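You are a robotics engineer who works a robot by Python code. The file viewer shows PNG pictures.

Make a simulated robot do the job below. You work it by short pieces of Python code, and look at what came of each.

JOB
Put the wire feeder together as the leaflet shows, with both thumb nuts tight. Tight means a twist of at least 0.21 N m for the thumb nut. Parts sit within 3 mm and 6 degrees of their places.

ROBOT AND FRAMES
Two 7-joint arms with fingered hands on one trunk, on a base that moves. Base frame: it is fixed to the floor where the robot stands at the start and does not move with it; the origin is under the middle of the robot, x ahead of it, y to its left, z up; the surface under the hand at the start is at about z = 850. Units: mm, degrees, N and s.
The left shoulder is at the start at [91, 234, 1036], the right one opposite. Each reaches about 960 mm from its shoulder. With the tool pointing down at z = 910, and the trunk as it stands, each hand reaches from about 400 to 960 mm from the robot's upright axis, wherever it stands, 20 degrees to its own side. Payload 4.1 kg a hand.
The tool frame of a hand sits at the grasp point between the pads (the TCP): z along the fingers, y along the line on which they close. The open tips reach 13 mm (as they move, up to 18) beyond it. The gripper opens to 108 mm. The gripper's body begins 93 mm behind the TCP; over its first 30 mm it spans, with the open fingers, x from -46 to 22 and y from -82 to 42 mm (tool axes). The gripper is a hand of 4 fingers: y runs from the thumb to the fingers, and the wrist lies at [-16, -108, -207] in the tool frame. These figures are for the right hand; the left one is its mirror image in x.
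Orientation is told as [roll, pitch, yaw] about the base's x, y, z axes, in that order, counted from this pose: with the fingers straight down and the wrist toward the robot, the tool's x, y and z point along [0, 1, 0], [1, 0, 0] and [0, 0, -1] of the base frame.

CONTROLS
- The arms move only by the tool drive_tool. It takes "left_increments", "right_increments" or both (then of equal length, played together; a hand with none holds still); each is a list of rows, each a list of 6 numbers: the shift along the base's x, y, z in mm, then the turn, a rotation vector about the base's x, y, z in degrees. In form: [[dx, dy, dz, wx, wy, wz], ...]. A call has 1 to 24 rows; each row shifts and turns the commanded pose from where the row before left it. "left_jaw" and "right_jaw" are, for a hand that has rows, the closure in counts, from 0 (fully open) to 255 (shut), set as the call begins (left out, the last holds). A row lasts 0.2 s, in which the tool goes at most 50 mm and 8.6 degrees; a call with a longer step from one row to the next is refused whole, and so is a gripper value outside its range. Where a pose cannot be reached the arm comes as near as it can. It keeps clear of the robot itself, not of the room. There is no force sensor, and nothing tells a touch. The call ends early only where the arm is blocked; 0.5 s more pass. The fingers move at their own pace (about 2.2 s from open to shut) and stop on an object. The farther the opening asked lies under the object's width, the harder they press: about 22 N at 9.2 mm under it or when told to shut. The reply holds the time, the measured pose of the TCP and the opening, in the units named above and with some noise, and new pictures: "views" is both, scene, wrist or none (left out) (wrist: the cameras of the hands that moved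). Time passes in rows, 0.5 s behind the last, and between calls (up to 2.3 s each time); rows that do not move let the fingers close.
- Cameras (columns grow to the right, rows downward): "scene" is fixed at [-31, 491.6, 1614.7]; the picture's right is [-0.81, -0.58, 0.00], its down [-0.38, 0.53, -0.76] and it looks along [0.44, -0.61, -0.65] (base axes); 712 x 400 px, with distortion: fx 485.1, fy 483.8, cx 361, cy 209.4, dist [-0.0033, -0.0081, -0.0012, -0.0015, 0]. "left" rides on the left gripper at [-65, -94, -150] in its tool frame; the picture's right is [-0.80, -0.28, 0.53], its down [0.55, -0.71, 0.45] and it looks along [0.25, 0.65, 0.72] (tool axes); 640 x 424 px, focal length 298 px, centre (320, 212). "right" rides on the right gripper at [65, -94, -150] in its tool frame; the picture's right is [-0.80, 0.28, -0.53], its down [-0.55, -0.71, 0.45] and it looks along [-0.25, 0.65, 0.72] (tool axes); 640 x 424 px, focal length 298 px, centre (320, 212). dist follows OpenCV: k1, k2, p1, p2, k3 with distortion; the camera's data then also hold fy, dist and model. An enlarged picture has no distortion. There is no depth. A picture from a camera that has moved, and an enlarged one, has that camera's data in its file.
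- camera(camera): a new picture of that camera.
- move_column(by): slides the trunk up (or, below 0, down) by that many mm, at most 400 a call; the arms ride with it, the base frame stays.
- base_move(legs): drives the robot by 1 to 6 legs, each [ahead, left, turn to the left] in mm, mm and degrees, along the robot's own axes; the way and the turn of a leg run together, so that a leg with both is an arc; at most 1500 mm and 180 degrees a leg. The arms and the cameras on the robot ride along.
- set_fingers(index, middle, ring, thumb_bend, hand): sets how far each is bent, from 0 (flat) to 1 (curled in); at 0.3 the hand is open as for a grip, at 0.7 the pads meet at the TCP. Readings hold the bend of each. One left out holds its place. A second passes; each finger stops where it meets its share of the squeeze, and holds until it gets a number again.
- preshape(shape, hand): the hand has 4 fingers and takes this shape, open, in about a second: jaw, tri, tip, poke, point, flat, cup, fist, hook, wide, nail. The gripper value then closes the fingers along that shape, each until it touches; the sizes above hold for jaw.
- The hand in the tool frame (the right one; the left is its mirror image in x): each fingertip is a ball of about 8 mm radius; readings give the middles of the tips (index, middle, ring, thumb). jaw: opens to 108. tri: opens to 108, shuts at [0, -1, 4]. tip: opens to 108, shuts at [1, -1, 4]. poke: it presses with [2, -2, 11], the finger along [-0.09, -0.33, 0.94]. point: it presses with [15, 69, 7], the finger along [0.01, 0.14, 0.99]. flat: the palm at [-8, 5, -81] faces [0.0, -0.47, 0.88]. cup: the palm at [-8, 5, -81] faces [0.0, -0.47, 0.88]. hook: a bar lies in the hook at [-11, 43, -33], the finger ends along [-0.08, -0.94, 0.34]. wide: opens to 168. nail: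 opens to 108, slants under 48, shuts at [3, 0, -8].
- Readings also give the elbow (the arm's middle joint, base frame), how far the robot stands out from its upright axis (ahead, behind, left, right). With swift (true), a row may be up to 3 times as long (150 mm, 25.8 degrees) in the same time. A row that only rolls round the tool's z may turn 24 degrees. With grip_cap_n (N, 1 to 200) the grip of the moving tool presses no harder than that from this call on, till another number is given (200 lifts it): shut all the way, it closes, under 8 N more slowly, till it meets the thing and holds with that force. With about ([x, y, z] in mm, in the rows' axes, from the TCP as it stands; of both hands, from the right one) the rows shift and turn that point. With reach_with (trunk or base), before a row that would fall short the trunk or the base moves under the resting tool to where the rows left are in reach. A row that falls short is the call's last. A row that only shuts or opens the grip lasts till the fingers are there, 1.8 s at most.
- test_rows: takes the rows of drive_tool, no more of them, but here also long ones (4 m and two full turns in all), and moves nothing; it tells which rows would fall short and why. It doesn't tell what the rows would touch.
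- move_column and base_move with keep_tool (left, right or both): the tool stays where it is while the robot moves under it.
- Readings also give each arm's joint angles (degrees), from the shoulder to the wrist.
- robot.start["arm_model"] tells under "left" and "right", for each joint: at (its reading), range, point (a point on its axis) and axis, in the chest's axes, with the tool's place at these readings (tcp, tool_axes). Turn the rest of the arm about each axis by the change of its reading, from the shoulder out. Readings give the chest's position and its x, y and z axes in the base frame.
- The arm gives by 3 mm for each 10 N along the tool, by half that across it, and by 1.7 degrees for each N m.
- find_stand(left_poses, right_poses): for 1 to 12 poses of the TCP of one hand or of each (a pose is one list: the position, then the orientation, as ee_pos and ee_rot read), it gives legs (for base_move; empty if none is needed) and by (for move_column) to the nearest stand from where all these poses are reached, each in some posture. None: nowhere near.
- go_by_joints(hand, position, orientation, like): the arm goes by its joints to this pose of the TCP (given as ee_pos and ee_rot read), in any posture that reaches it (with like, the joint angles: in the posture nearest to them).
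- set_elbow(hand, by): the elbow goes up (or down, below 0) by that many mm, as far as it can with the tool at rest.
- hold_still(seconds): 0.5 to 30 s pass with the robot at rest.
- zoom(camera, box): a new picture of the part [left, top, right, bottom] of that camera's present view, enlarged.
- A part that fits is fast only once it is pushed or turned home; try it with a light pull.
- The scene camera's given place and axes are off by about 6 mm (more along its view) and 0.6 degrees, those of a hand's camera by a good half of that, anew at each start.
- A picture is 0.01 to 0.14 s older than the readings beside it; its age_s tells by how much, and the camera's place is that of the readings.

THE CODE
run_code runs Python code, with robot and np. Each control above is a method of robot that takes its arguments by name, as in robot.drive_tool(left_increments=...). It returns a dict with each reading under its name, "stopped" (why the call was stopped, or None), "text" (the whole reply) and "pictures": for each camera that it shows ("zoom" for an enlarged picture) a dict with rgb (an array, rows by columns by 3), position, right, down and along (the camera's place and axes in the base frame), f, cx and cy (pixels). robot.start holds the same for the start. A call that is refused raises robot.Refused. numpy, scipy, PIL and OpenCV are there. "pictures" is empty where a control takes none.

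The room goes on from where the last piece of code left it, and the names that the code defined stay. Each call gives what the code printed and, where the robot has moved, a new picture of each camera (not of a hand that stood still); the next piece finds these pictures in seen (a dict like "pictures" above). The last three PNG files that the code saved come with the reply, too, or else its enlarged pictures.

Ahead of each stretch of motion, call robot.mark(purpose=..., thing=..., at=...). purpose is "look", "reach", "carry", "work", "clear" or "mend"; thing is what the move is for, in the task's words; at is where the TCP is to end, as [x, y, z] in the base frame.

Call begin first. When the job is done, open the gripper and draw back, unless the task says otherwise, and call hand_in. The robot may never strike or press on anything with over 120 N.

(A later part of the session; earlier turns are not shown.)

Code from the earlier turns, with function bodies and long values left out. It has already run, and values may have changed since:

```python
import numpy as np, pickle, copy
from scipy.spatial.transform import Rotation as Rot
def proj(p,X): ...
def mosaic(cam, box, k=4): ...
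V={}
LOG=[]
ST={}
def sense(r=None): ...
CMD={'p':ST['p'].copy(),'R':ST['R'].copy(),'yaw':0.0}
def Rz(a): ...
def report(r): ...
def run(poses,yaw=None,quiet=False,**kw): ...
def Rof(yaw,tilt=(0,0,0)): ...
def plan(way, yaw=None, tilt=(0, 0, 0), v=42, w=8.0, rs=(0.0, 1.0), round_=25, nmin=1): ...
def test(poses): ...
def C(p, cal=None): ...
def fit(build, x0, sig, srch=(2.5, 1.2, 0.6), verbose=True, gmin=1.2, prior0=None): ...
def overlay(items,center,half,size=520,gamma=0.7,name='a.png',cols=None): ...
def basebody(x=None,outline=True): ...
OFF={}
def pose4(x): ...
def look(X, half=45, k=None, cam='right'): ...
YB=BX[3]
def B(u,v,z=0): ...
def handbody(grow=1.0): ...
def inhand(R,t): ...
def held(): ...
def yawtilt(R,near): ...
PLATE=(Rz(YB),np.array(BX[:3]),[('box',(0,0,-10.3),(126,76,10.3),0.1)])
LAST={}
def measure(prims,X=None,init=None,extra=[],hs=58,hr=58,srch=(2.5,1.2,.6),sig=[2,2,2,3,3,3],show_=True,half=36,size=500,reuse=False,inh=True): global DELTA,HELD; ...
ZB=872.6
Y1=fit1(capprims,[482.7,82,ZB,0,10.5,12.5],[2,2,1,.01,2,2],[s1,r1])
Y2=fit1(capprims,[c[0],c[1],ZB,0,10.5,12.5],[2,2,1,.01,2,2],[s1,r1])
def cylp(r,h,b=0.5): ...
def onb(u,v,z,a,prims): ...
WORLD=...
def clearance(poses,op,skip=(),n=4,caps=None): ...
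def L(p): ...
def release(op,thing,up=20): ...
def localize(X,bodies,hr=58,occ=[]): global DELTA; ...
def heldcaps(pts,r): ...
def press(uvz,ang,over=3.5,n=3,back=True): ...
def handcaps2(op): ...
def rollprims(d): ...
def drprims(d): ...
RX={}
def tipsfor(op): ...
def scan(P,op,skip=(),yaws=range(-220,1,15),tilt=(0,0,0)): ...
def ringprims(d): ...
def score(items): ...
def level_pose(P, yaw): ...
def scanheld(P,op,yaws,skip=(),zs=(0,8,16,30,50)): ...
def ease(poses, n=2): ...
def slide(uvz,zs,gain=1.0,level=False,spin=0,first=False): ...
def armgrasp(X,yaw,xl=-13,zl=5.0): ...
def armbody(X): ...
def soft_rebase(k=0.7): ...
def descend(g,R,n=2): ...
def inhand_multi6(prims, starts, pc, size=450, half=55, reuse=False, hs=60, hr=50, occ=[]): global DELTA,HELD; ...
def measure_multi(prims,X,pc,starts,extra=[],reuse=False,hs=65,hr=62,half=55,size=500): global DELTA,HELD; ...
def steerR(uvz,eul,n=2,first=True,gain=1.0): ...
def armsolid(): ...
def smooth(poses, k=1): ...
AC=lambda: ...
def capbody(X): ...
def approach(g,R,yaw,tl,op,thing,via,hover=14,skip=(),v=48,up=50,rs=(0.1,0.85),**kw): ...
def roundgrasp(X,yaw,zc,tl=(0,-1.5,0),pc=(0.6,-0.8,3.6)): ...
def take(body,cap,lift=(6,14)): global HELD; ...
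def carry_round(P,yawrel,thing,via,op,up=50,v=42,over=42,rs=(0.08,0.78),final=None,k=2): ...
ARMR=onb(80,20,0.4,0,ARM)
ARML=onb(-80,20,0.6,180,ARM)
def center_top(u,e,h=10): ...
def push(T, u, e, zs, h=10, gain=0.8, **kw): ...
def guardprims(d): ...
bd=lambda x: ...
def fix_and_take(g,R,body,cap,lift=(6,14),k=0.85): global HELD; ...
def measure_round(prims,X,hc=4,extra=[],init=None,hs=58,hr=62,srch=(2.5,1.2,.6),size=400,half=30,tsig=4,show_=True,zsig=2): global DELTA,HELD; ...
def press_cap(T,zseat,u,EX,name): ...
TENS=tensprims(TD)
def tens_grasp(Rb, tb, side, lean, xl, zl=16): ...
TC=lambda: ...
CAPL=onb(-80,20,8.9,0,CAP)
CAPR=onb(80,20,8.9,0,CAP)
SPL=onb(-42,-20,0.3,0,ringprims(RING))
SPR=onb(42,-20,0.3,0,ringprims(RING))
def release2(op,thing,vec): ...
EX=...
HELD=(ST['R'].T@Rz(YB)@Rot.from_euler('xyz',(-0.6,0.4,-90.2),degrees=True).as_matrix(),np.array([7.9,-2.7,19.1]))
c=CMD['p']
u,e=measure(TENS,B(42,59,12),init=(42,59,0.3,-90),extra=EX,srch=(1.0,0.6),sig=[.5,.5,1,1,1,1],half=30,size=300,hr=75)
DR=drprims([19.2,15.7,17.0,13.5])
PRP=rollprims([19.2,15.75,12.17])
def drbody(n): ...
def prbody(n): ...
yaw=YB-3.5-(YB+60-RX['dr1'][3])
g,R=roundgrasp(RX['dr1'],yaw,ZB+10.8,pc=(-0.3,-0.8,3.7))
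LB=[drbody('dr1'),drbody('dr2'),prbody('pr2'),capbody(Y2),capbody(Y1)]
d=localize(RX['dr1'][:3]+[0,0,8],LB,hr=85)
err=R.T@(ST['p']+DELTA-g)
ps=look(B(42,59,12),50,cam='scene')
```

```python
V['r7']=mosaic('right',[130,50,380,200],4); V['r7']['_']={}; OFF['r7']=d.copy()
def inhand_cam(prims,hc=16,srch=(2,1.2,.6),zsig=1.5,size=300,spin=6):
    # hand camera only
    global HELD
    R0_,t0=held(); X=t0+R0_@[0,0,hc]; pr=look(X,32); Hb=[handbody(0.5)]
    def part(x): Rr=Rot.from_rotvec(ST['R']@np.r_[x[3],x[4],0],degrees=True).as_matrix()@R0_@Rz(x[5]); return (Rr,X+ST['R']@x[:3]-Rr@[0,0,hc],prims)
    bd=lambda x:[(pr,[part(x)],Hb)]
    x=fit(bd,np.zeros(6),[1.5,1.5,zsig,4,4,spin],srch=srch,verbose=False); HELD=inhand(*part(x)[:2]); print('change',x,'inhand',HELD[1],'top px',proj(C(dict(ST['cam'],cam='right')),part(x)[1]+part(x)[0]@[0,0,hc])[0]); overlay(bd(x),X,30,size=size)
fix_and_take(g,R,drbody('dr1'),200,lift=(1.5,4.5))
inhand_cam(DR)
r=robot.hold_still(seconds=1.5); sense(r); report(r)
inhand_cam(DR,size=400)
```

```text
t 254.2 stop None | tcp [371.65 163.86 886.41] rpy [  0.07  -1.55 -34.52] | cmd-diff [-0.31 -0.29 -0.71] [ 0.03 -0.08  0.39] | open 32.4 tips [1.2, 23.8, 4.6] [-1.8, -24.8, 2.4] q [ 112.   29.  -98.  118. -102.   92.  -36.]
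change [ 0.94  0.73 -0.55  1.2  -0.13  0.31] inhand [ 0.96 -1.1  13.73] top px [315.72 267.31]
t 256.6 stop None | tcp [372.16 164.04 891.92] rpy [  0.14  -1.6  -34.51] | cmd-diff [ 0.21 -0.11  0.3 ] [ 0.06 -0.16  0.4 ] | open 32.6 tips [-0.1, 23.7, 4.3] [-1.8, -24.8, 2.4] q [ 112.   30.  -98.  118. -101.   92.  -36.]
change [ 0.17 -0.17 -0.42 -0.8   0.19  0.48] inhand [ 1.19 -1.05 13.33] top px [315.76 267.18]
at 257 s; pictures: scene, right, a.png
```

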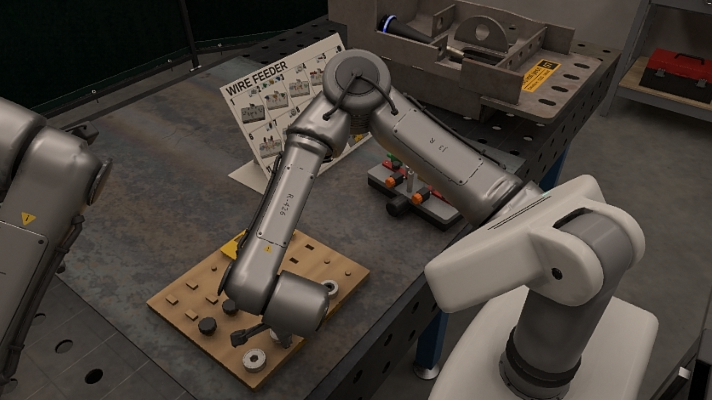

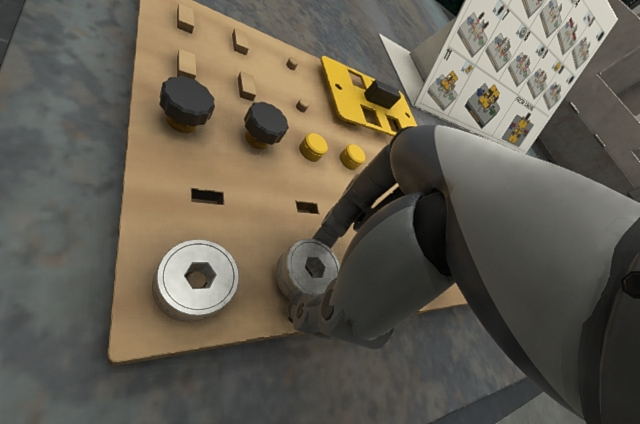

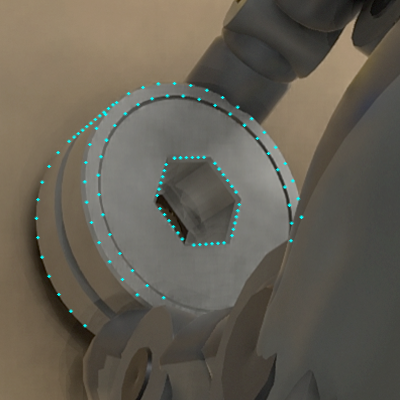

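```python
del WORLD['dr1']
def spin_yaw(target_mod):
    # tool yaw (near) that puts the held hexagon on the shaft's
    R=Rof(target_mod); s=np.degrees(np.arctan2(*(Rz(-YB)@R@HELD[0][:,0])[[1,0]])); return target_mod-((s+30)%60-30)
yT=spin_yaw(YB-3.5); print(yT-YB)
poses,_=plan([CMD['p']+[0,0,30],[425,60,925],[445,-150,950]],-25,(0,-1.5,0),rs=(0.1,1),round_=25,v=24); poses=smooth(poses,3)
RC=lambda:heldcaps([((-12,0,7),(12,0,7)),((0,-12,7),(0,12,7)),((-8,-8,7),(8,8,7)),((-8,8,7),(8,-8,7))],7.6)
print(len(poses),test(poses).split('\n')[0],clearance(poses,0,caps=RC(),skip=['board']))
robot.mark(purpose='carry',thing='drive roll',at=L(B(42,-20,22)))
r=run(poses,-25)
inhand_cam(DR)
```

```text
-3.949754989646678
19 every row is in reach [('pr2', 20.8, 'ix tip', 4), ('dr2', 27.0, 'ix prox', 0), ('pr1', 35.4, 'ix tip', 7), ('y1', 46.6, 'ix tip', 7)]
t 261.0 stop None | tcp [ 445.03 -152.43  946.68] rpy [ -0.16  -1.37 -24.45] | cmd-diff [ 0.03 -2.43 -3.32] [-0.09  0.18  0.54] | open 30.3 tips [1.6, 22.6, 2.6] [-2.3, -23.7, 3.6] q [ 112.   89. -109.  124. -112.   68.  -93.]
change [ 1.01  0.65  0.17 -0.83  0.97  0.67] inhand [ 2.47 -0.17 13.5 ] top px [314.61 265.57]
at 261 s; pictures: scene, right, a.png
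```

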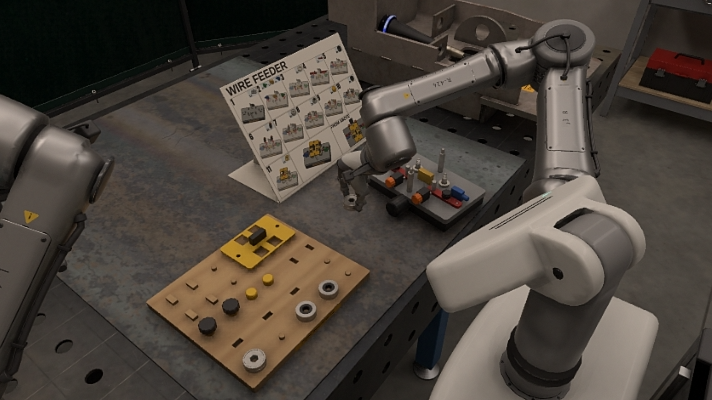

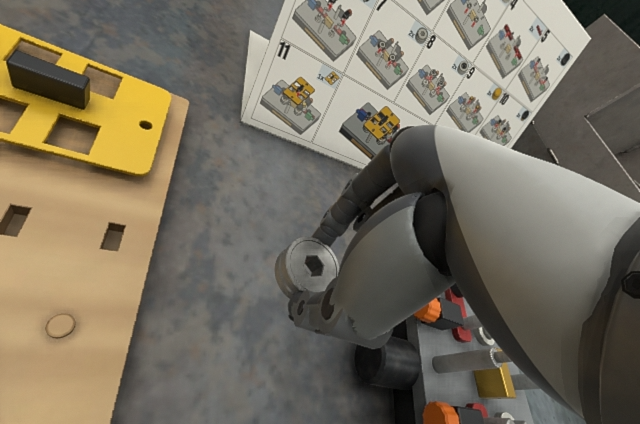

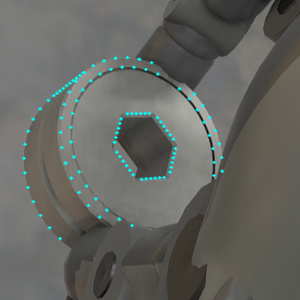

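```python
soft_rebase(0.0)
yT=spin_yaw(YB-3.5); p,R=level_pose(B(42,-20,38),yT); yaw,tl=yawtilt(R,-14)
poses,_=plan([[440,-270,992],p+[3,10,40],p],yaw,tl,rs=(0.0,0.7),round_=25,v=28); poses=smooth(poses,2)
c1,c2=clearance(poses+[(p-[0,0,29],R)],0,caps=handcaps2(36)),clearance(poses,0,caps=RC()); t=test(poses+[(p-[0,0,29],R)]); print(len(poses),yaw,tl,t.split('\n')[0],c1,c2)
if t.startswith('every') and min(c1[0][1],c2[0][1])>1.5:
    r=run(poses,yaw)
    EX=[ARMR,WORLD['brass'],WORLD['green'],CAPR,SPR,WORLD['TR']]
    u,e,sp=measure_round(DR,B(42,-20,40),hc=10,extra=EX,size=450,half=35,hr=70)
```

```text
14 -15.38099124449335 [-0.95 -1.14 -0.  ] every row is in reach [('brass', 7.2, 'th tip', 14), ('spR', 9.1, 'ix tip', 14), ('green', 9.2, 'ix mid', 14), ('plate', 10.6, 'th tip', 14)] [('base6', 2.3, 'ix tip', 13), ('base5', 14.4, 'ix tip', 13), ('brass', 14.9, 'ix mid', 13), ('armR', 19.2, 'ix prox', 13)]
t 265.0 stop None | tcp [ 413.57 -393.84  951.3 ] rpy [ -0.99  -0.93 -15.23] | cmd-diff [-0.34 -0.25 -0.35] [0.01 0.22 0.14] | open 30.1 tips [1.6, 22.6, 2.6] [-2.3, -23.7, 3.6] q [ 102.  116. -110.  102.  -91.   45. -157.]
MEAS uvz [ 42.77 -21.06  35.57] lean [0.99 0.59] spin 58.4 sd [0.13 0.16 0.18] | true-cmd [ 0.49 -1.23 -1.08] inhand [ 2.57 -0.08 14.84] n [117, 104]
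at 265 s; pictures: scene, right, a.png
```

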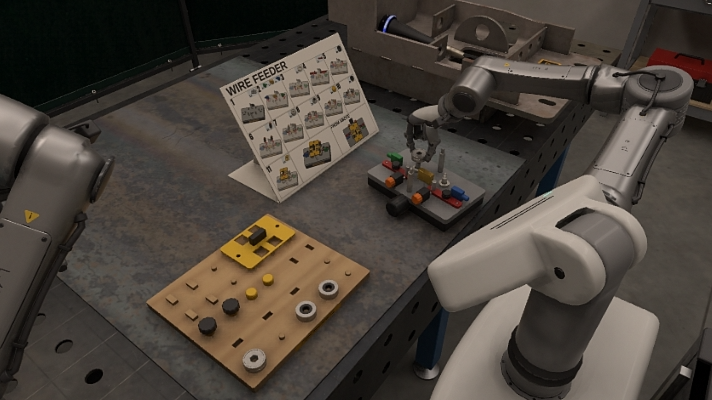

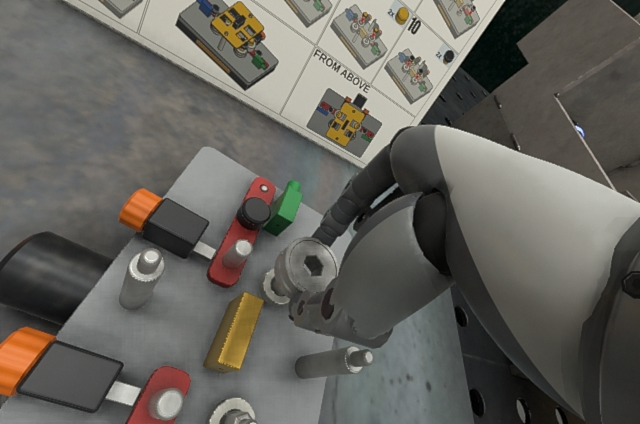

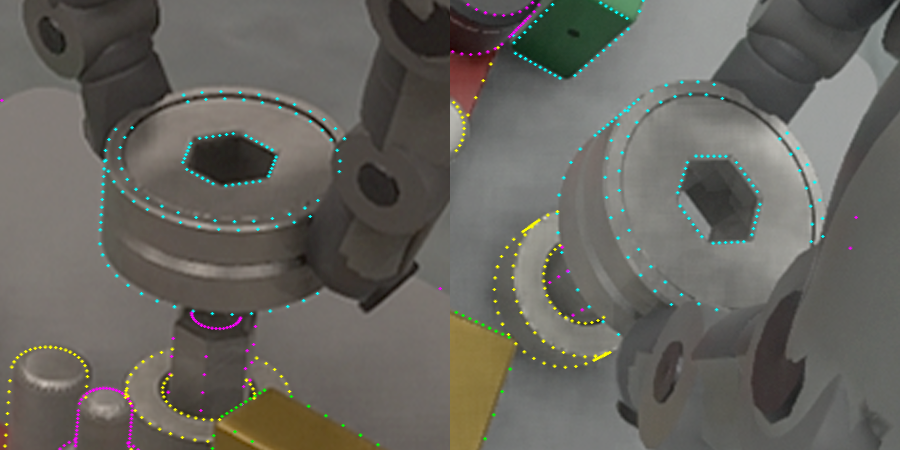

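```python
def dspin(sp): return -((sp+30)%60-30)
robot.mark(purpose='carry',thing='drive roll',at=L(ST['p']-[0,0,27]))
slide((42,-20,0),[31,26.5,24.3],gain=0.85,level=True,spin=dspin(sp))
u,e,sp=measure_round(DR,B(42,-20,30),hc=10,extra=EX,size=300,half=35,hr=70)
if np.hypot(u[0]-42,u[1]+20)<1.3:
    slide((42,-20,0),[22,20],gain=0.8,level=True,spin=dspin(sp),first=True)
    u,e,sp=measure_round(DR,B(42,-20,28),hc=10,extra=EX,size=400,half=35,hr=70)
```

```text
MEAS uvz [ 41.3  -19.76  25.04] lean [0.28 0.06] spin 60.6 sd [0.13 0.16 0.18] | true-cmd [ 0.03 -0.64 -0.07] inhand [ 2.42 -0.34 15.12] n [120, 106]
MEAS uvz [ 42.54 -20.41  18.65] lean [ 0.24 -0.  ] spin 60.5 sd [0.12 0.16 0.18] | true-cmd [ 0.16 -1.12 -1.36] inhand [ 2.5   0.13 15.18] n [119, 105]
at 267 s; pictures: scene, right, a.png
```

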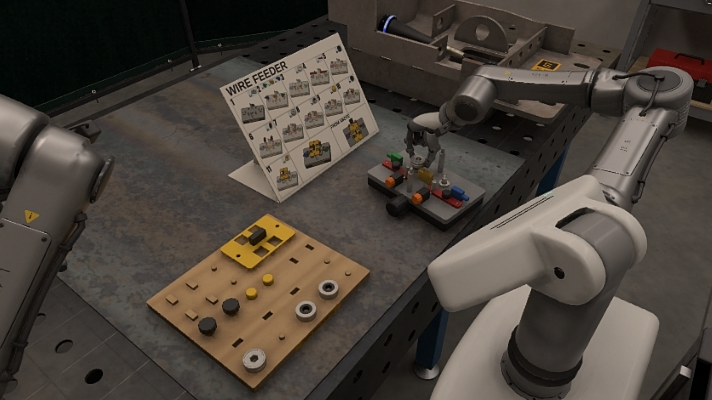

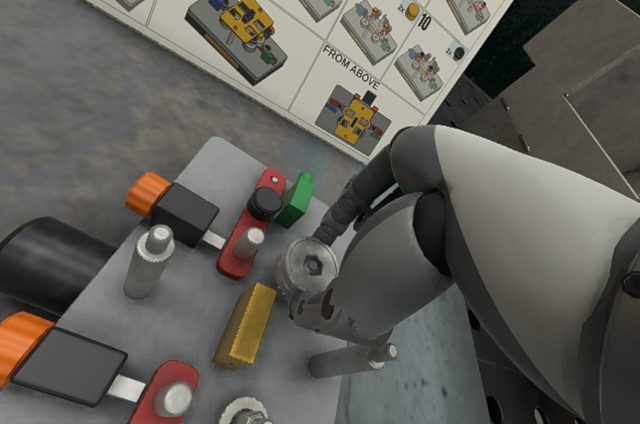

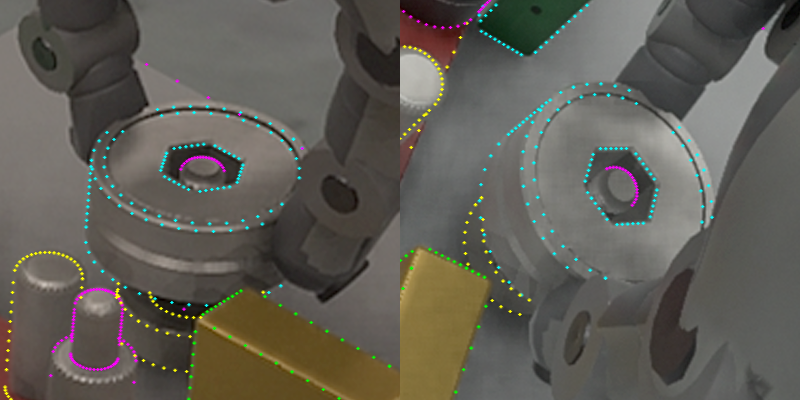

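```python
import inspect
robot.mark(purpose='carry',thing='drive roll',at=L(ST['p']-[0,0,10.5]))
slide((42,-20,0),[13,8.0],gain=0.6)
u,e,sp=measure_round(DR,B(42,-20,16),hc=8,extra=EX)
```

```text
MEAS uvz [ 42.58 -20.07   7.42] lean [0.09 0.07] spin 61.0 sd [0.14 0.16 0.19] | true-cmd [ 0.25 -1.03 -2.12] inhand [ 2.53  0.39 15.01] n [101, 97]
at 268 s; pictures: scene, right, a.png
```

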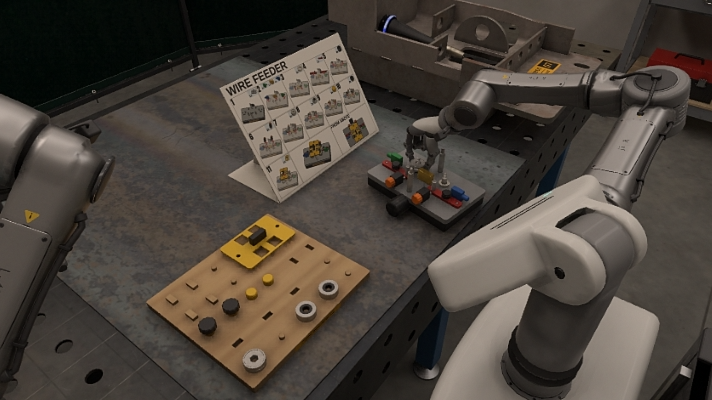

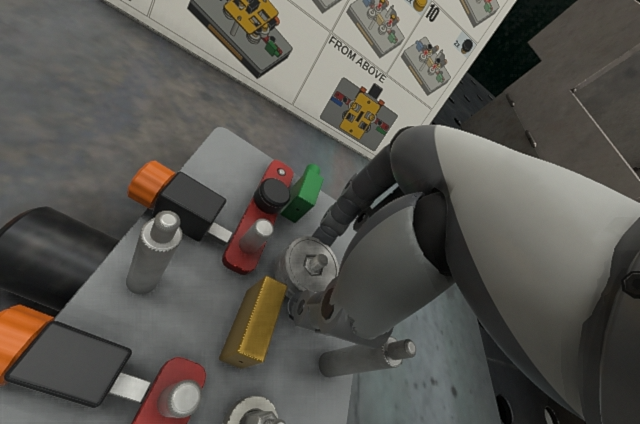

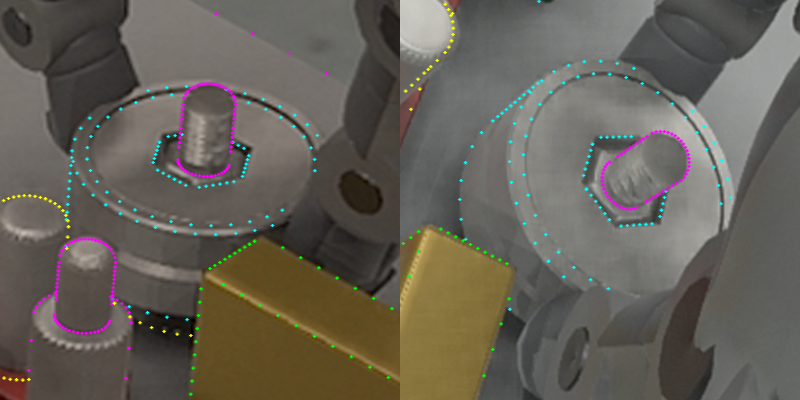

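```python
print(ST['r']['right_opening'])
for op in (42,44,46,48):
    print(op,clearance([(ST['p']+DELTA+[0,0,z],ST['R']) for z in (0,6,14,25,50)],0,caps=handcaps2(op),skip=['plate'],n=3))
WORLD['drR']=onb(42,-20,8,0,cylp(19.3,16))
print(list(WORLD))
print(RX)
```

```text
30.1
42 [('brass', 8.2, 'th tip', 0), ('green', 8.9, 'ix mid', 0), ('spR', 11.3, 'th tip', 0)]
44 [('brass', 8.2, 'th tip', 0), ('green', 9.0, 'ix mid', 0), ('spR', 12.2, 'th tip', 0)]
46 [('brass', 8.3, 'th tip', 0), ('green', 9.1, 'ix mid', 0), ('spR', 13.0, 'th tip', 0)]
48 [('brass', 8.4, 'th tip', 0), ('green', 9.2, 'ix mid', 0), ('base12', 13.3, 'th base', 0)]
['base', 'plate', 'board', 'green', 'blue', 'brass', 'y1', 'y2', 'pr1', 'pr2', 'dr2', 'nut1', 'nut2', 'guard', 'spL', 'spR', 'armR', 'armL', 'capR', 'capL', 'motor', 'table', 'TL', 'leaflet', 'TR', 'drR']
{'pr1': array([367.52,  32.23, 872.56,   0.  ,  19.24,  15.58,  12.16]), 'pr2': array([369.23,  98.39, 872.56,  -0.  ,  19.18,  15.86,  12.17]), 'dr1': array([371.21, 164.3 , 872.56,  28.6 ,  19.07,  15.7 ,  16.99,  13.52]), 'dr2': array([373.08, 230.25, 872.52,  28.56,  19.22,  15.68,  16.98,  13.46])}
at 268 s; pictures: none, as the robot has not moved
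```

```python
print(ST['r']['right_fingertips'], ST['r']['right_opening'])
print(tipsfor(30),tipsfor(44),tipsfor(48))
for l in LOG[-14:]: print(l[0],l[4],l[5])
```

```text
[[1.7, 24.0, 4.3], [-8.8, -1.5, -64.7], [-27.3, -4.4, -71.1], [-0.8, -23.5, 3.3]] 30.1
{'right_fingertips': [[0.5, 22.2, 4.2], [-9.5, -2, -60], [-27.6, -4, -68], [np.float64(-2.0), -23.0, 3]]} {'right_fingertips': [[0.5, 29.2, 4.2], [-9.5, -2, -60], [-27.6, -4, -68], [np.float64(-2.9), -30.0, 3]]} {'right_fingertips': [[0.5, 31.2, 4.2], [-9.5, -2, -60], [-27.6, -4, -68], [np.float64(-3.157142857142857), -32.0, 3]]}
[ 433.9 -306.6  929.4] 14.1 [[1.3, 13.1, 5.0], [-9.3, -2.7, -63.9], [-27.2, -4.7, -71.3], [0.1, -15.1, 1.9]]
[ 433.  -305.4  925.1] 14.1 [[1.3, 13.1, 5.0], [-9.3, -2.7, -63.9], [-27.2, -4.7, -71.3], [0.1, -15.1, 1.9]]
[ 433.3 -305.1  919.4] 14.2 [[1.3, 13.1, 5.0], [-9.3, -2.7, -63.9], [-27.2, -4.7, -71.3], [0.0, -17.3, 1.7]]
[ 437.1 -296.6  941.9] 26.4 [[0.8, 21.6, 5.0], [-10.2, -3.5, -51.3], [-26.9, -8.0, -60.4], [-0.6, -21.5, 2.3]]
[372.5 165.5 903.8] 47.4 [[0.7, 33.4, 5.5], [-10.2, -3.5, -51.3], [-26.9, -8.0, -60.4], [-3.5, -33.1, 3.3]]
[372.  165.2 887.5] 47.4 [[0.7, 33.4, 5.5], [-10.2, -3.5, -51.3], [-26.9, -8.0, -60.4], [-3.5, -33.1, 3.3]]
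[371.8 165.1 887.3] 32.4 [[1.2, 23.8, 4.6], [-9.5, -4.4, -57.7], [-27.9, -6.8, -65.7], [-1.8, -24.8, 2.4]]
[372.  164.  889.8] 32.6 [[-0.1, 23.7, 4.3], [-9.6, -1.8, -62.4], [-27.3, -4.4, -71.1], [-1.8, -24.8, 2.4]]
[372.  164.  889.7] 32.6 [[-0.1, 23.7, 4.3], [-8.8, -1.5, -64.7], [-27.3, -4.4, -71.1], [-1.8, -24.8, 2.4]]
[ 444.  -151.9  948.7] 30.3 [[1.6, 22.6, 2.6], [-8.8, -1.5, -64.7], [-27.3, -4.4, -71.1], [-2.3, -23.7, 3.6]]
[ 415.5 -394.1  950.3] 30.1 [[1.6, 22.6, 2.6], [-8.8, -1.5, -64.7], [-27.3, -4.4, -71.1], [-2.3, -23.7, 3.6]]
[ 413.6 -392.4  940.1] 30.1 [[1.6, 22.6, 2.6], [-8.8, -1.5, -64.7], [-27.3, -4.4, -71.1], [-2.3, -23.7, 3.6]]
[ 415.  -393.   933.2] 30.1 [[1.7, 24.0, 4.3], [-8.8, -1.5, -64.7], [-27.3, -4.4, -71.1], [-0.8, -23.5, 3.3]]
[ 413.7 -393.   922.5] 30.1 [[1.7, 24.0, 4.3], [-8.8, -1.5, -64.7], [-27.3, -4.4, -71.1], [-0.8, -23.5, 3.3]]
at 268 s; pictures: none, as the robot has not moved
```

```python
del WORLD['drR']
scanheld(B(-42,-20,8),42,list(range(20,-50,-5))+list(range(-160,-220,-10)))
WORLD['drR']=onb(42,-20,8,0,cylp(19.3,16))
scanheld(B(-42,-20,8),42,range(10,-40,-5))
print(HELD, yawtilt(CMD['R'],CMD['yaw']))
```

```text
20 ('brass', -4.6, 'ix tip'); 15 ('brass', -2.4, 'ix mid'); 10 ('brass', 0.4, 'ix mid'); 5 ('base11', 2.4, 'ring mid'); 0 ('base11', 3.3, 'ring mid'); -5 ('base11', 5.0, 'ring mid'); -10 ('blue', 5.2, 'th tip'); -15 ('blue', 2.5, 'th tip'); -20 ('blue', 0.2, 'th tip'); -25 ('base11', -1.4, 'ix prox'); -30 ('base11', -5.6, 'ix prox'); -35 ('base11', -9.1, 'ix prox'); -40 ('base11', -10.7, 'ix prox'); -45 ('base11', -9.2, 'ix prox'); -160 ('brass', -11.2, 'th tip'); -170 ('brass', -6.5, 'th tip'); -180 ('brass', -0.9, 'th tip'); -190 ('blue', -2.5, 'ix mid'); -200 ('blue', -3.8, 'ix mid'); -210 ('blue', -1.6, 'ix mid');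 
10 ('brass', 0.4, 'ix mid'); 5 ('base11', 2.4, 'ring mid'); 0 ('base11', 3.3, 'ring mid'); -5 ('base11', 5.0, 'ring mid'); -10 ('blue', 5.2, 'th tip'); -15 ('blue', 2.5, 'th tip'); -20 ('blue', 0.2, 'th tip'); -25 ('base11', -1.4, 'ix prox'); -30 ('base11', -5.6, 'ix prox'); -35 ('base11', -9.1, 'ix prox'); 
(array([[ 0.9 ,  0.43, -0.01],
       [ 0.43, -0.9 ,  0.04],
       [ 0.01, -0.04, -1.  ]]), array([ 2.53,  0.39, 15.01])) (np.float64(-14.385124189987275), array([-0.21, -2.36, -0.  ]))
at 268 s; pictures: none, as the robot has not moved
```

```python
release(48,'drive roll',up=20)
q1=look(B(42,-20,22),32); 
del WORLD['dr2']
yaw=-39.5; tl=(0,-1.5,0)
g,R=roundgrasp(RX['dr2'],yaw,ZB+12.5,tl)
print(g, LOG[-9][0])
r=approach(g,R,yaw,tl,48,'drive roll',[np.array([420,-250,1000.]),np.array([385,120,975.])],hover=16,up=45)
```

```text
t 270.3 stop None | tcp [ 412.97 -395.56  942.12] rpy [ -0.39  -2.17 -14.01] | cmd-diff [-0.4  -2.86 -2.53] [-0.13  0.23  0.37] | open 51.6 tips [-0.3, 33.0, 5.4] [-3.3, -33.7, 3.1] q [  99.  117. -110.  102.  -90.   42. -158.]
[373.24 229.33 888.72] [371.8 165.1 887.3]
every row is in reach [('base4', 14.7, 'th tip', 2), ('base11', 21.1, 'th tip', 0), ('base12', 23.2, 'th tip', 0), ('base3', 26.1, 'th tip', 2)]
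t 274.7 stop None | tcp [373.46 229.16 906.42] rpy [  0.1   -1.45 -39.15] | cmd-diff [ 0.22 -0.17  1.7 ] [ 0.11 -0.03  0.36] | open 51.6 tips [-0.3, 33.0, 5.4] [-3.3, -33.7, 3.1] q [113.  21. -93. 107. -96.  96. -36.]
at 275 s; pictures: scene, right, 776_zoom.png
```

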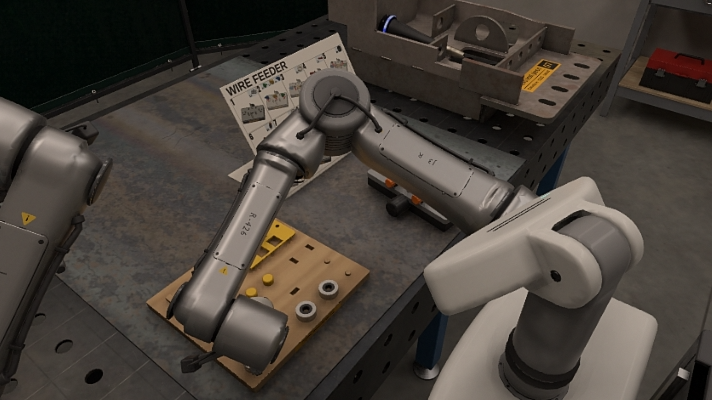

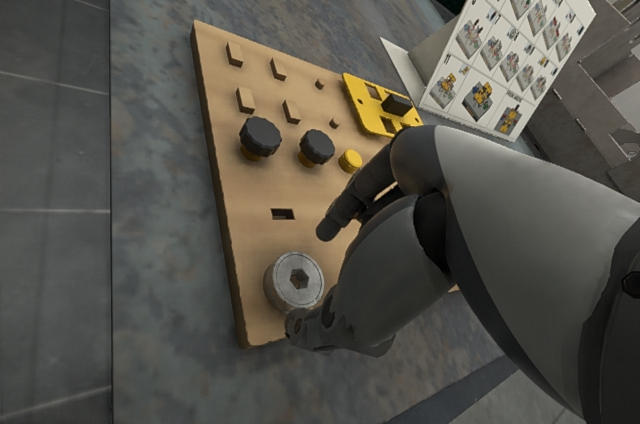

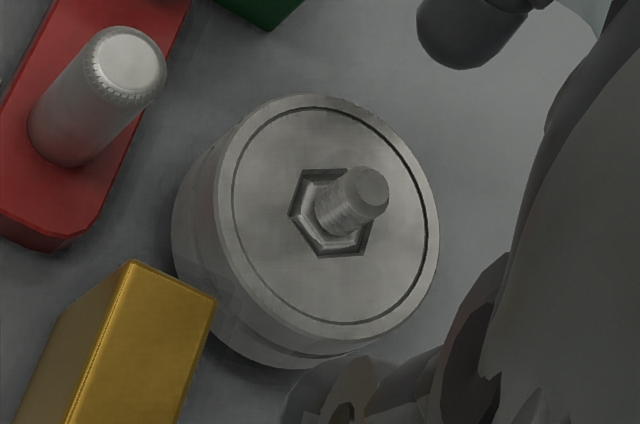

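```python
d=localize(np.r_[RX['dr2'][:2],ZB+12],[drbody('dr2')],40)
print(d,DELTA, ST['p']+DELTA-CMD['p'])
qn1=look([482.4,178.8,ZB+15],28); qn2=look([483.2,233.7,ZB+15],28)
NV={'a1':qn1,'a2':qn2}
from PIL import Image
Image.fromarray(np.hstack([qn1['rgb'],qn2['rgb']])).save('n.png')
```

```text
delta [ 0.07 -0.24 -0.48  0.    0.01 -0.  ] true-cmd [ 0.29 -0.41  1.22] n 135 tips [[399.04 207.79 901.38]
 [345.39 247.59 901.98]]
[ 0.07 -0.24 -0.48  0.    0.01 -0.  ] [ 0.07 -0.24 -0.48] [ 0.29 -0.41  1.22]
at 275 s; pictures: n.png
```

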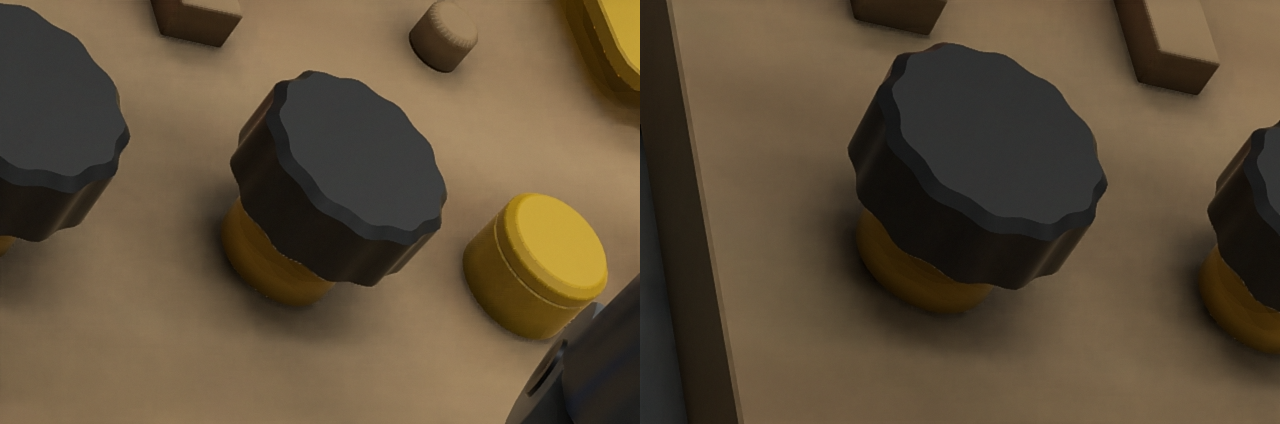

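```python
NV['dA']=DELTA.copy()
g,R=roundgrasp(RX['dr2'],yaw,ZB+11.4,tl,pc=(0.4,-0.2,3.6))
off=ST['p']+DELTA-CMD['p']
descend(g-off*[0.7,0.7,0.5],R)
d=localize(np.r_[RX['dr2'][:2],ZB+12],[drbody('dr2')],40)
print(g, ST['p']+DELTA-g)
```

```text
delta [-0.4   0.52 -0.95  0.02  0.02 -0.01] true-cmd [-0.12 -0.64 -0.71] n 138 tips [[398.09 208.38 881.74]
 [344.44 248.18 882.32]]
[372.91 229.87 887.6 ] [-0.32 -0.35 -1.32]
at 276 s; pictures: scene, right, 786_zoom.png
```

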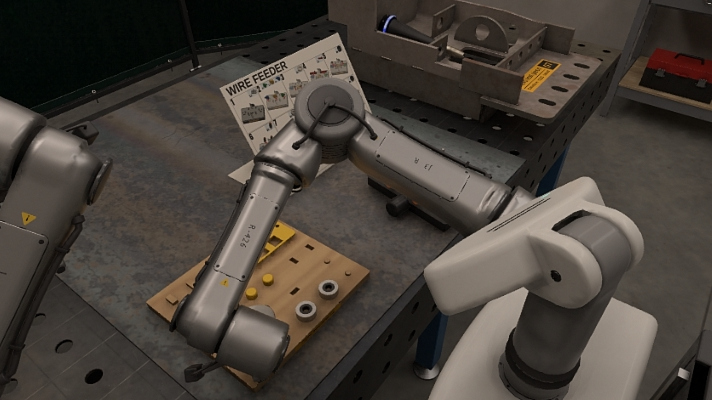

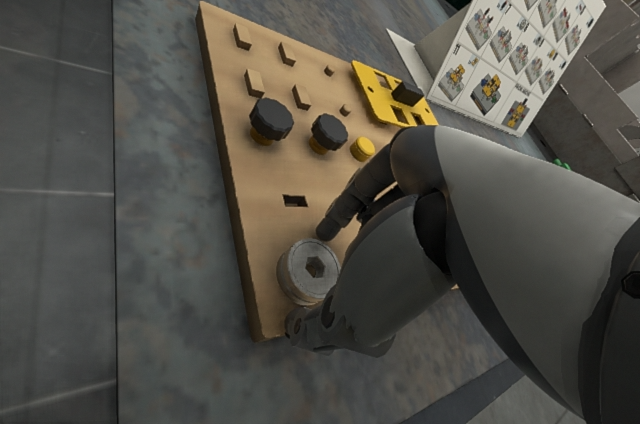

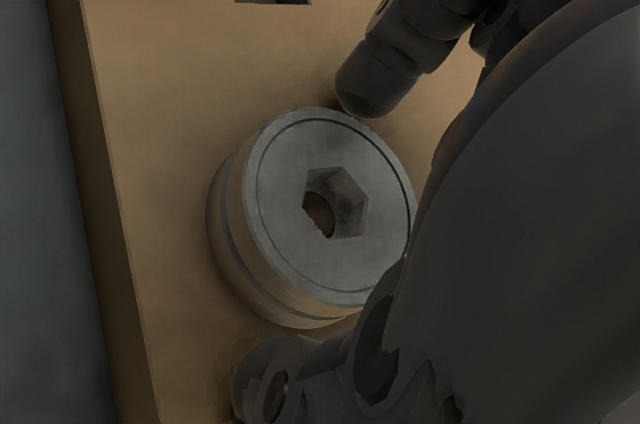

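```python
g,R=roundgrasp(RX['dr2'],yaw,ZB+11.4,tl,pc=(-0.2,-0.2,3.6))
b=drbody('dr2')
fix_and_take(g,R,(b[0],b[1]),200,lift=(3,8))
print(HELD)
```

```text
t 277.9 stop None | tcp [372.64 230.91 888.84] rpy [ -0.09  -1.46 -39.25] | cmd-diff [-0.66  0.06  0.73] [-0.04  0.09  0.25] | open 30.5 tips [-0.3, 22.0, 4.2] [-2.3, -26.1, 2.5] q [112.  20. -94. 106. -97.  96. -34.]
(array([[ 0.93,  0.38, -0.  ],
       [ 0.38, -0.93,  0.02],
       [ 0.01, -0.02, -1.  ]]), array([-0.02, -0.47, 14.88]))
at 279 s; pictures: scene, right
```

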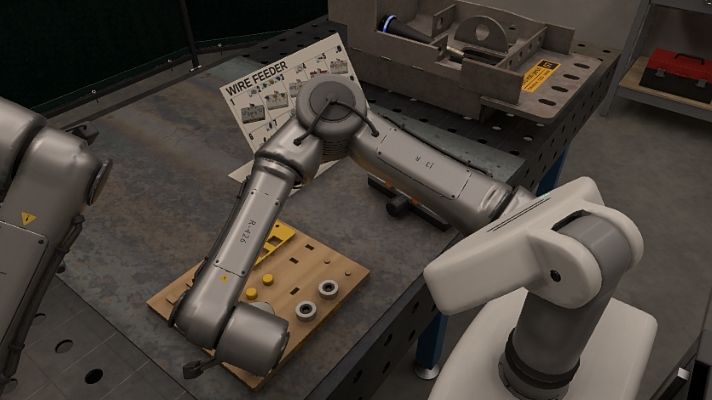

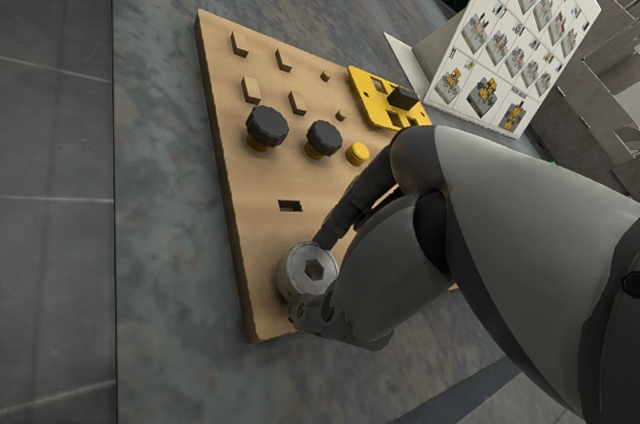

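```python
inhand_cam(DR)
print(ST['r']['right_fingertips'],ST['r']['right_opening'],held()[1])
yw=spin_yaw(YB-8); print(yw, yw-YB)
scanheld(B(-42,-20,8),42,[yw-YB])
print(Rot.from_matrix(held()[0]).as_euler('xyz',degrees=True))
```

```text
change [ 0.31 -1.19  0.13 -0.18  1.06  1.87] inhand [ 0.59 -1.61 15.01] top px [315.18 269.82]
[[-0.3, 22.0, 4.2], [-8.5, -2.8, -64.0], [-27.0, -4.3, -71.2], [-2.3, -26.1, 2.5]] 30.6 [371.42 231.   879.27]
-20.43937978322023 -9.67634891923224
-9.67634891923224 ('base11', 4.5, 'ring mid'); 
[ 0.22 -1.11 30.54]
at 279 s; pictures: a.png
```

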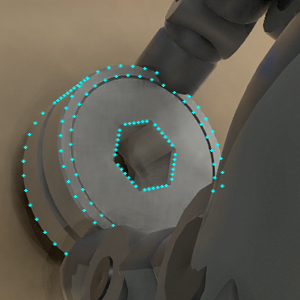

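```python
P=B(-42,-20,37.5)
p,R=level_pose(P,yw); yaw,tl=yawtilt(R,yw)
poses,_=plan([CMD['p']+[0,0,50],np.array([365,100,975.]),np.array([345,-250,1005.]),p+[0,0,48],p],yaw,tl,rs=(0.1,0.8),round_=35,v=27); poses=smooth(poses,3)
t=test(poses); c=clearance(poses[4:],0,caps=handcaps2(32)+RC(),skip=['plate']); print(len(poses),t.split('\n')[0],c)
c2=clearance(poses[4:-6],0,caps=handcaps2(32)+RC(),skip=['plate','board']); print(c2)
```

```text
30 every row is in reach [('base14', 1.8, np.int64(17), 25), ('base13', 13.9, np.int64(17), 25), ('brass', 15.5, np.int64(20), 25), ('base11', 17.0, 'ix mid', 25)]
[('base4', 33.2, 'ix tip', 19), ('base3', 40.7, 'ix tip', 19), ('armL', 55.3, np.int64(19), 19), ('TL', 61.1, np.int64(17), 19)]
at 279 s; pictures: scene
```

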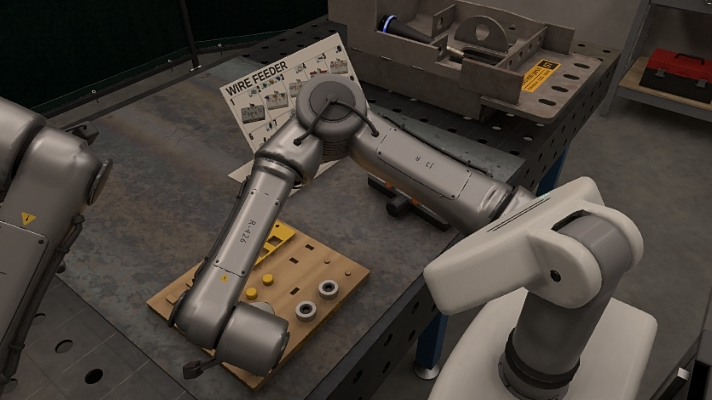

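```python
for v in (31,32,33,34,35,36):
    poses,_=plan([CMD['p']+[0,0,45],np.array([365,100,970.]),np.array([345,-250,1000.]),p+[0,0,45],p],yaw,tl,rs=(0.1,0.8),round_=35,v=v); poses=smooth(poses,3)
    if len(poses)<=24: break
t=test(poses); c2=clearance(poses[3:-5],0,caps=handcaps2(32)+RC(),skip=['plate','board']); print(v,len(poses),t.split('\n')[0],c2)
assert t.startswith('every') and len(poses)<=24 and c2[0][1]>10
robot.mark(purpose='carry',thing='drive roll',at=L(p-[0,0,29.5]))
run(poses,yaw)
EX=[ARML,WORLD['brass'],WORLD['blue'],CAPL,SPL,WORLD['TL']]
u,e,sp=measure_round(DR,B(-42,-20,40),hc=8,extra=EX)
```

```text
35 24 every row is in reach [('base4', 30.3, 'ix tip', 15), ('base3', 37.1, 'ix tip', 15), ('armL', 50.6, np.int64(19), 15), ('TL', 56.7, np.int64(20), 15)]
t 284.9 stop None | tcp [ 331.23 -377.52  950.43] rpy [ -1.04  -0.98 -20.07] | cmd-diff [-1.96 -1.04 -2.22] [0.18 0.23 0.36] | open 30.7 tips [4.9, 21.2, 4.9] [-0.8, -24.9, 3.4] q [ 105.  129. -109.  116.  -99.   53. -149.]
MEAS uvz [-43.2  -18.9   35.29] lean [0.85 1.19] spin 65.7 sd [0.13 0.18 0.19] | true-cmd [-1.74 -0.54 -1.78] inhand [ 2.58 -1.46 15.41] n [118, 105]
at 285 s; pictures: scene, right, a.png
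```

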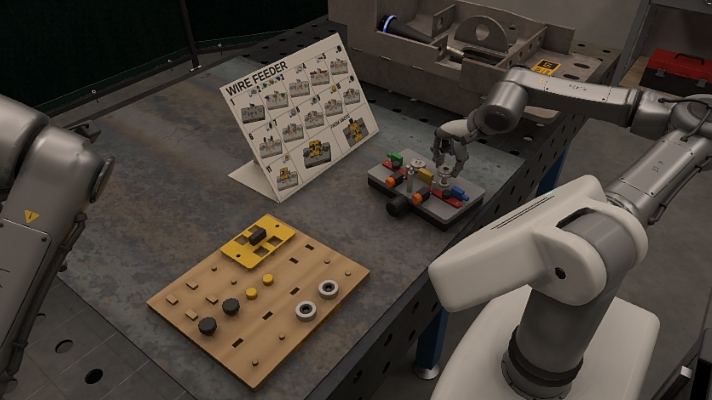

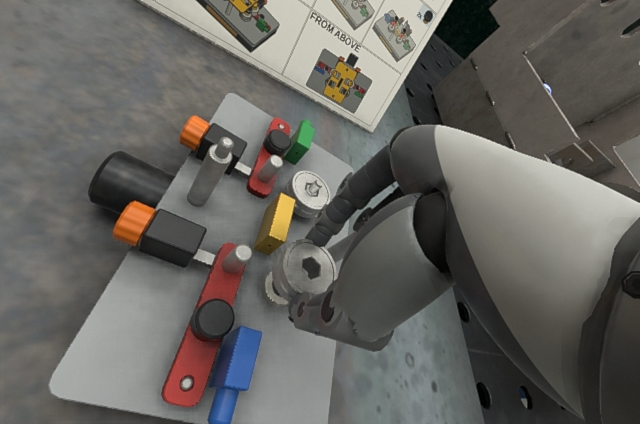

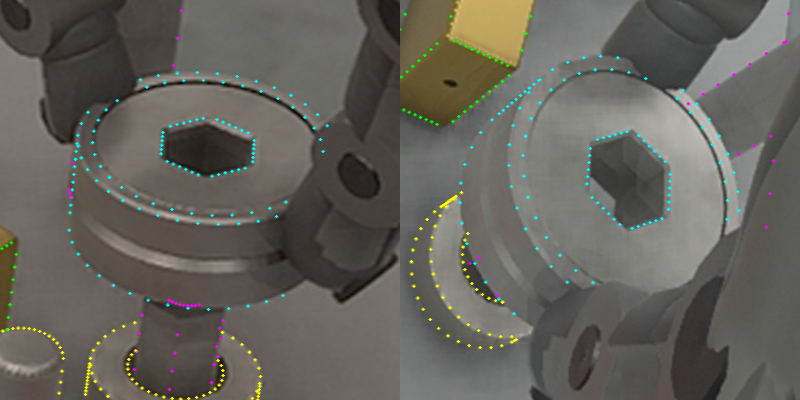

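```python
slide((-42,-20,0),[32,26],gain=0.85,level=True,spin=dspin(sp))
u,e,sp=measure_round(DR,B(-42,-20,33),hc=8,extra=EX)
print(ST['r']['right_fingertips'])
```

```text
MEAS uvz [-41.32 -22.78  26.13] lean [ 0.7  -0.81] spin 61.3 sd [0.16 0.22 0.23] | true-cmd [-0.91 -1.16 -0.55] inhand [ 0.09 -0.92 16.51] n [108, 97]
[[-0.8, 22.5, 4.3], [-8.5, -2.8, -64.0], [-27.0, -4.3, -71.2], [-0.8, -24.9, 3.4]]
at 286 s; pictures: scene, right, a.png
```

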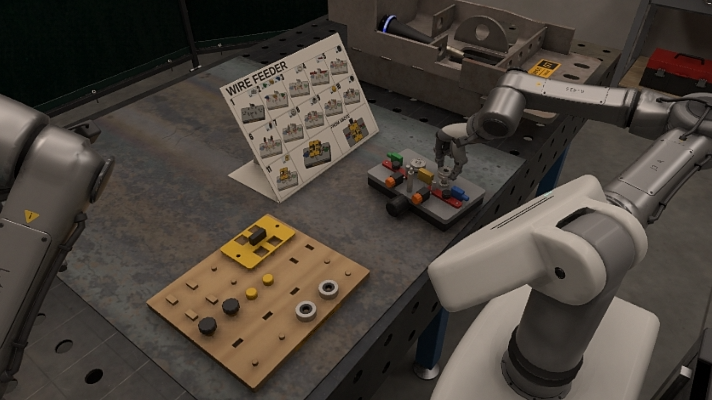

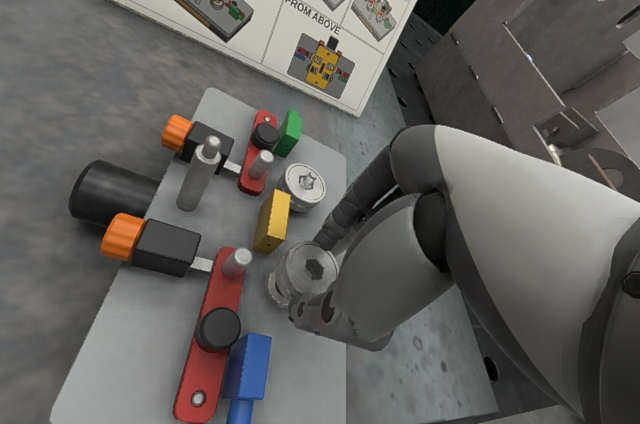

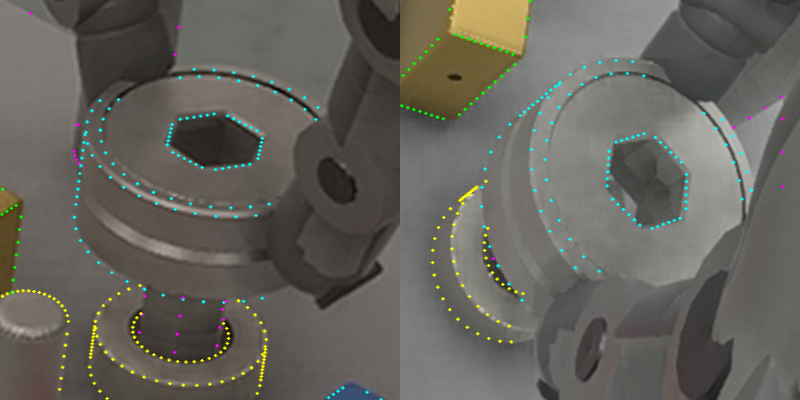

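```python
u,e,sp=measure_round(DR,B(-42,-20,33),hc=8,extra=EX,size=600,half=28,init=(-41.5,-22,26.5,60),srch=(2.5,1.5,1,.6))
```

```text
MEAS uvz [-41.35 -22.86  26.06] lean [ 0.89 -0.83] spin 59.4 sd [0.15 0.21 0.22] | true-cmd [-0.91 -1.15 -0.58] inhand [ 0.01 -0.93 16.55] n [108, 98]
at 286 s; pictures: a.png
```

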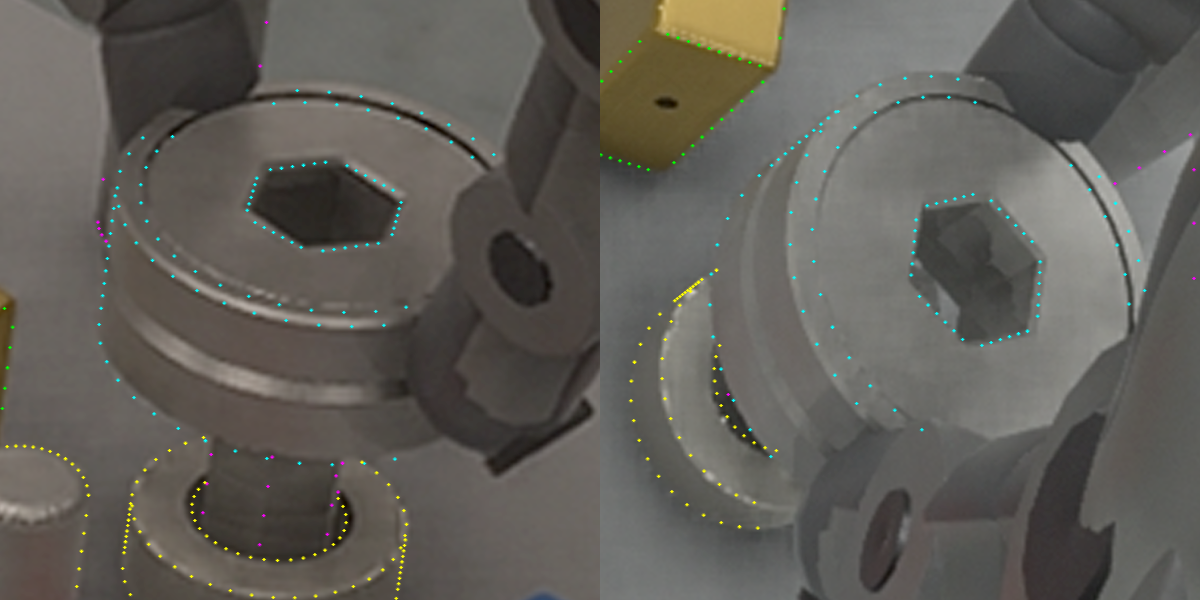

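```python
u,e=measure_multi(DR,B(-42,-20,33),(0,0,8),[(0,a,0) for a in (-10,-6,-3,0,3,6,10)],extra=EX,half=28,size=600,hs=58)
Rw,tw=held(); print(np.degrees(np.arcsin((Rz(-YB)@Rw[:,2])[:2])))
```

```text
[(112, [-0.3, 0.3, 1.1, -1.4, -1.5, 3.5]), (104, [-0.1, 0.3, 1.0, -1.4, -1.1, 3.3])]
MEAS uvz [-41.57 -22.83  27.17] rot [-0.49  0.64 55.86] true-cmd [-0.95 -1.19 -0.6 ] inhand [ 0.03 -1.09 15.43]
[-0.05  0.81]
at 286 s; pictures: a.png
```

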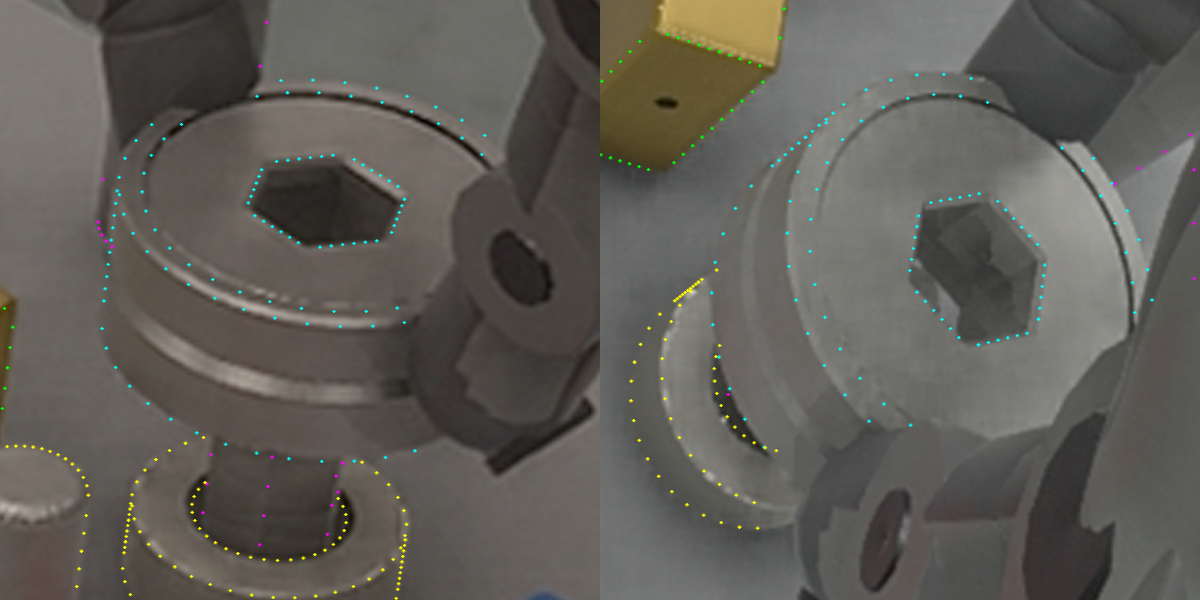

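```python
slide((-42,-20,0),[25],gain=0.8,level=False,spin=dspin(55.9)*0.9)
u,e=measure_multi(DR,B(-42,-20,33),(0,0,8),[(0,a,s) for a in (-3,0,3) for s in (-3,3)],extra=EX,half=28,size=500,hs=58)
print(ST['r']['right_fingertips'])
```

```text
[(88, [0.6, -0.8, -1.3, 1.9, 0.5, 2.6]), (87, [0.6, -0.8, -1.3, 1.9, 0.5, 2.7])]
MEAS uvz [-41.72 -21.44  23.71] rot [ 1.05  1.   56.89] true-cmd [-1.36 -1.35 -0.62] inhand [-0.38 -0.56 16.71]
[[-1.1, 23.5, 5.9], [-8.5, -2.8, -64.0], [-27.0, -4.3, -71.2], [-1.9, -23.7, 1.4]]
at 286 s; pictures: scene, right, a.png
```

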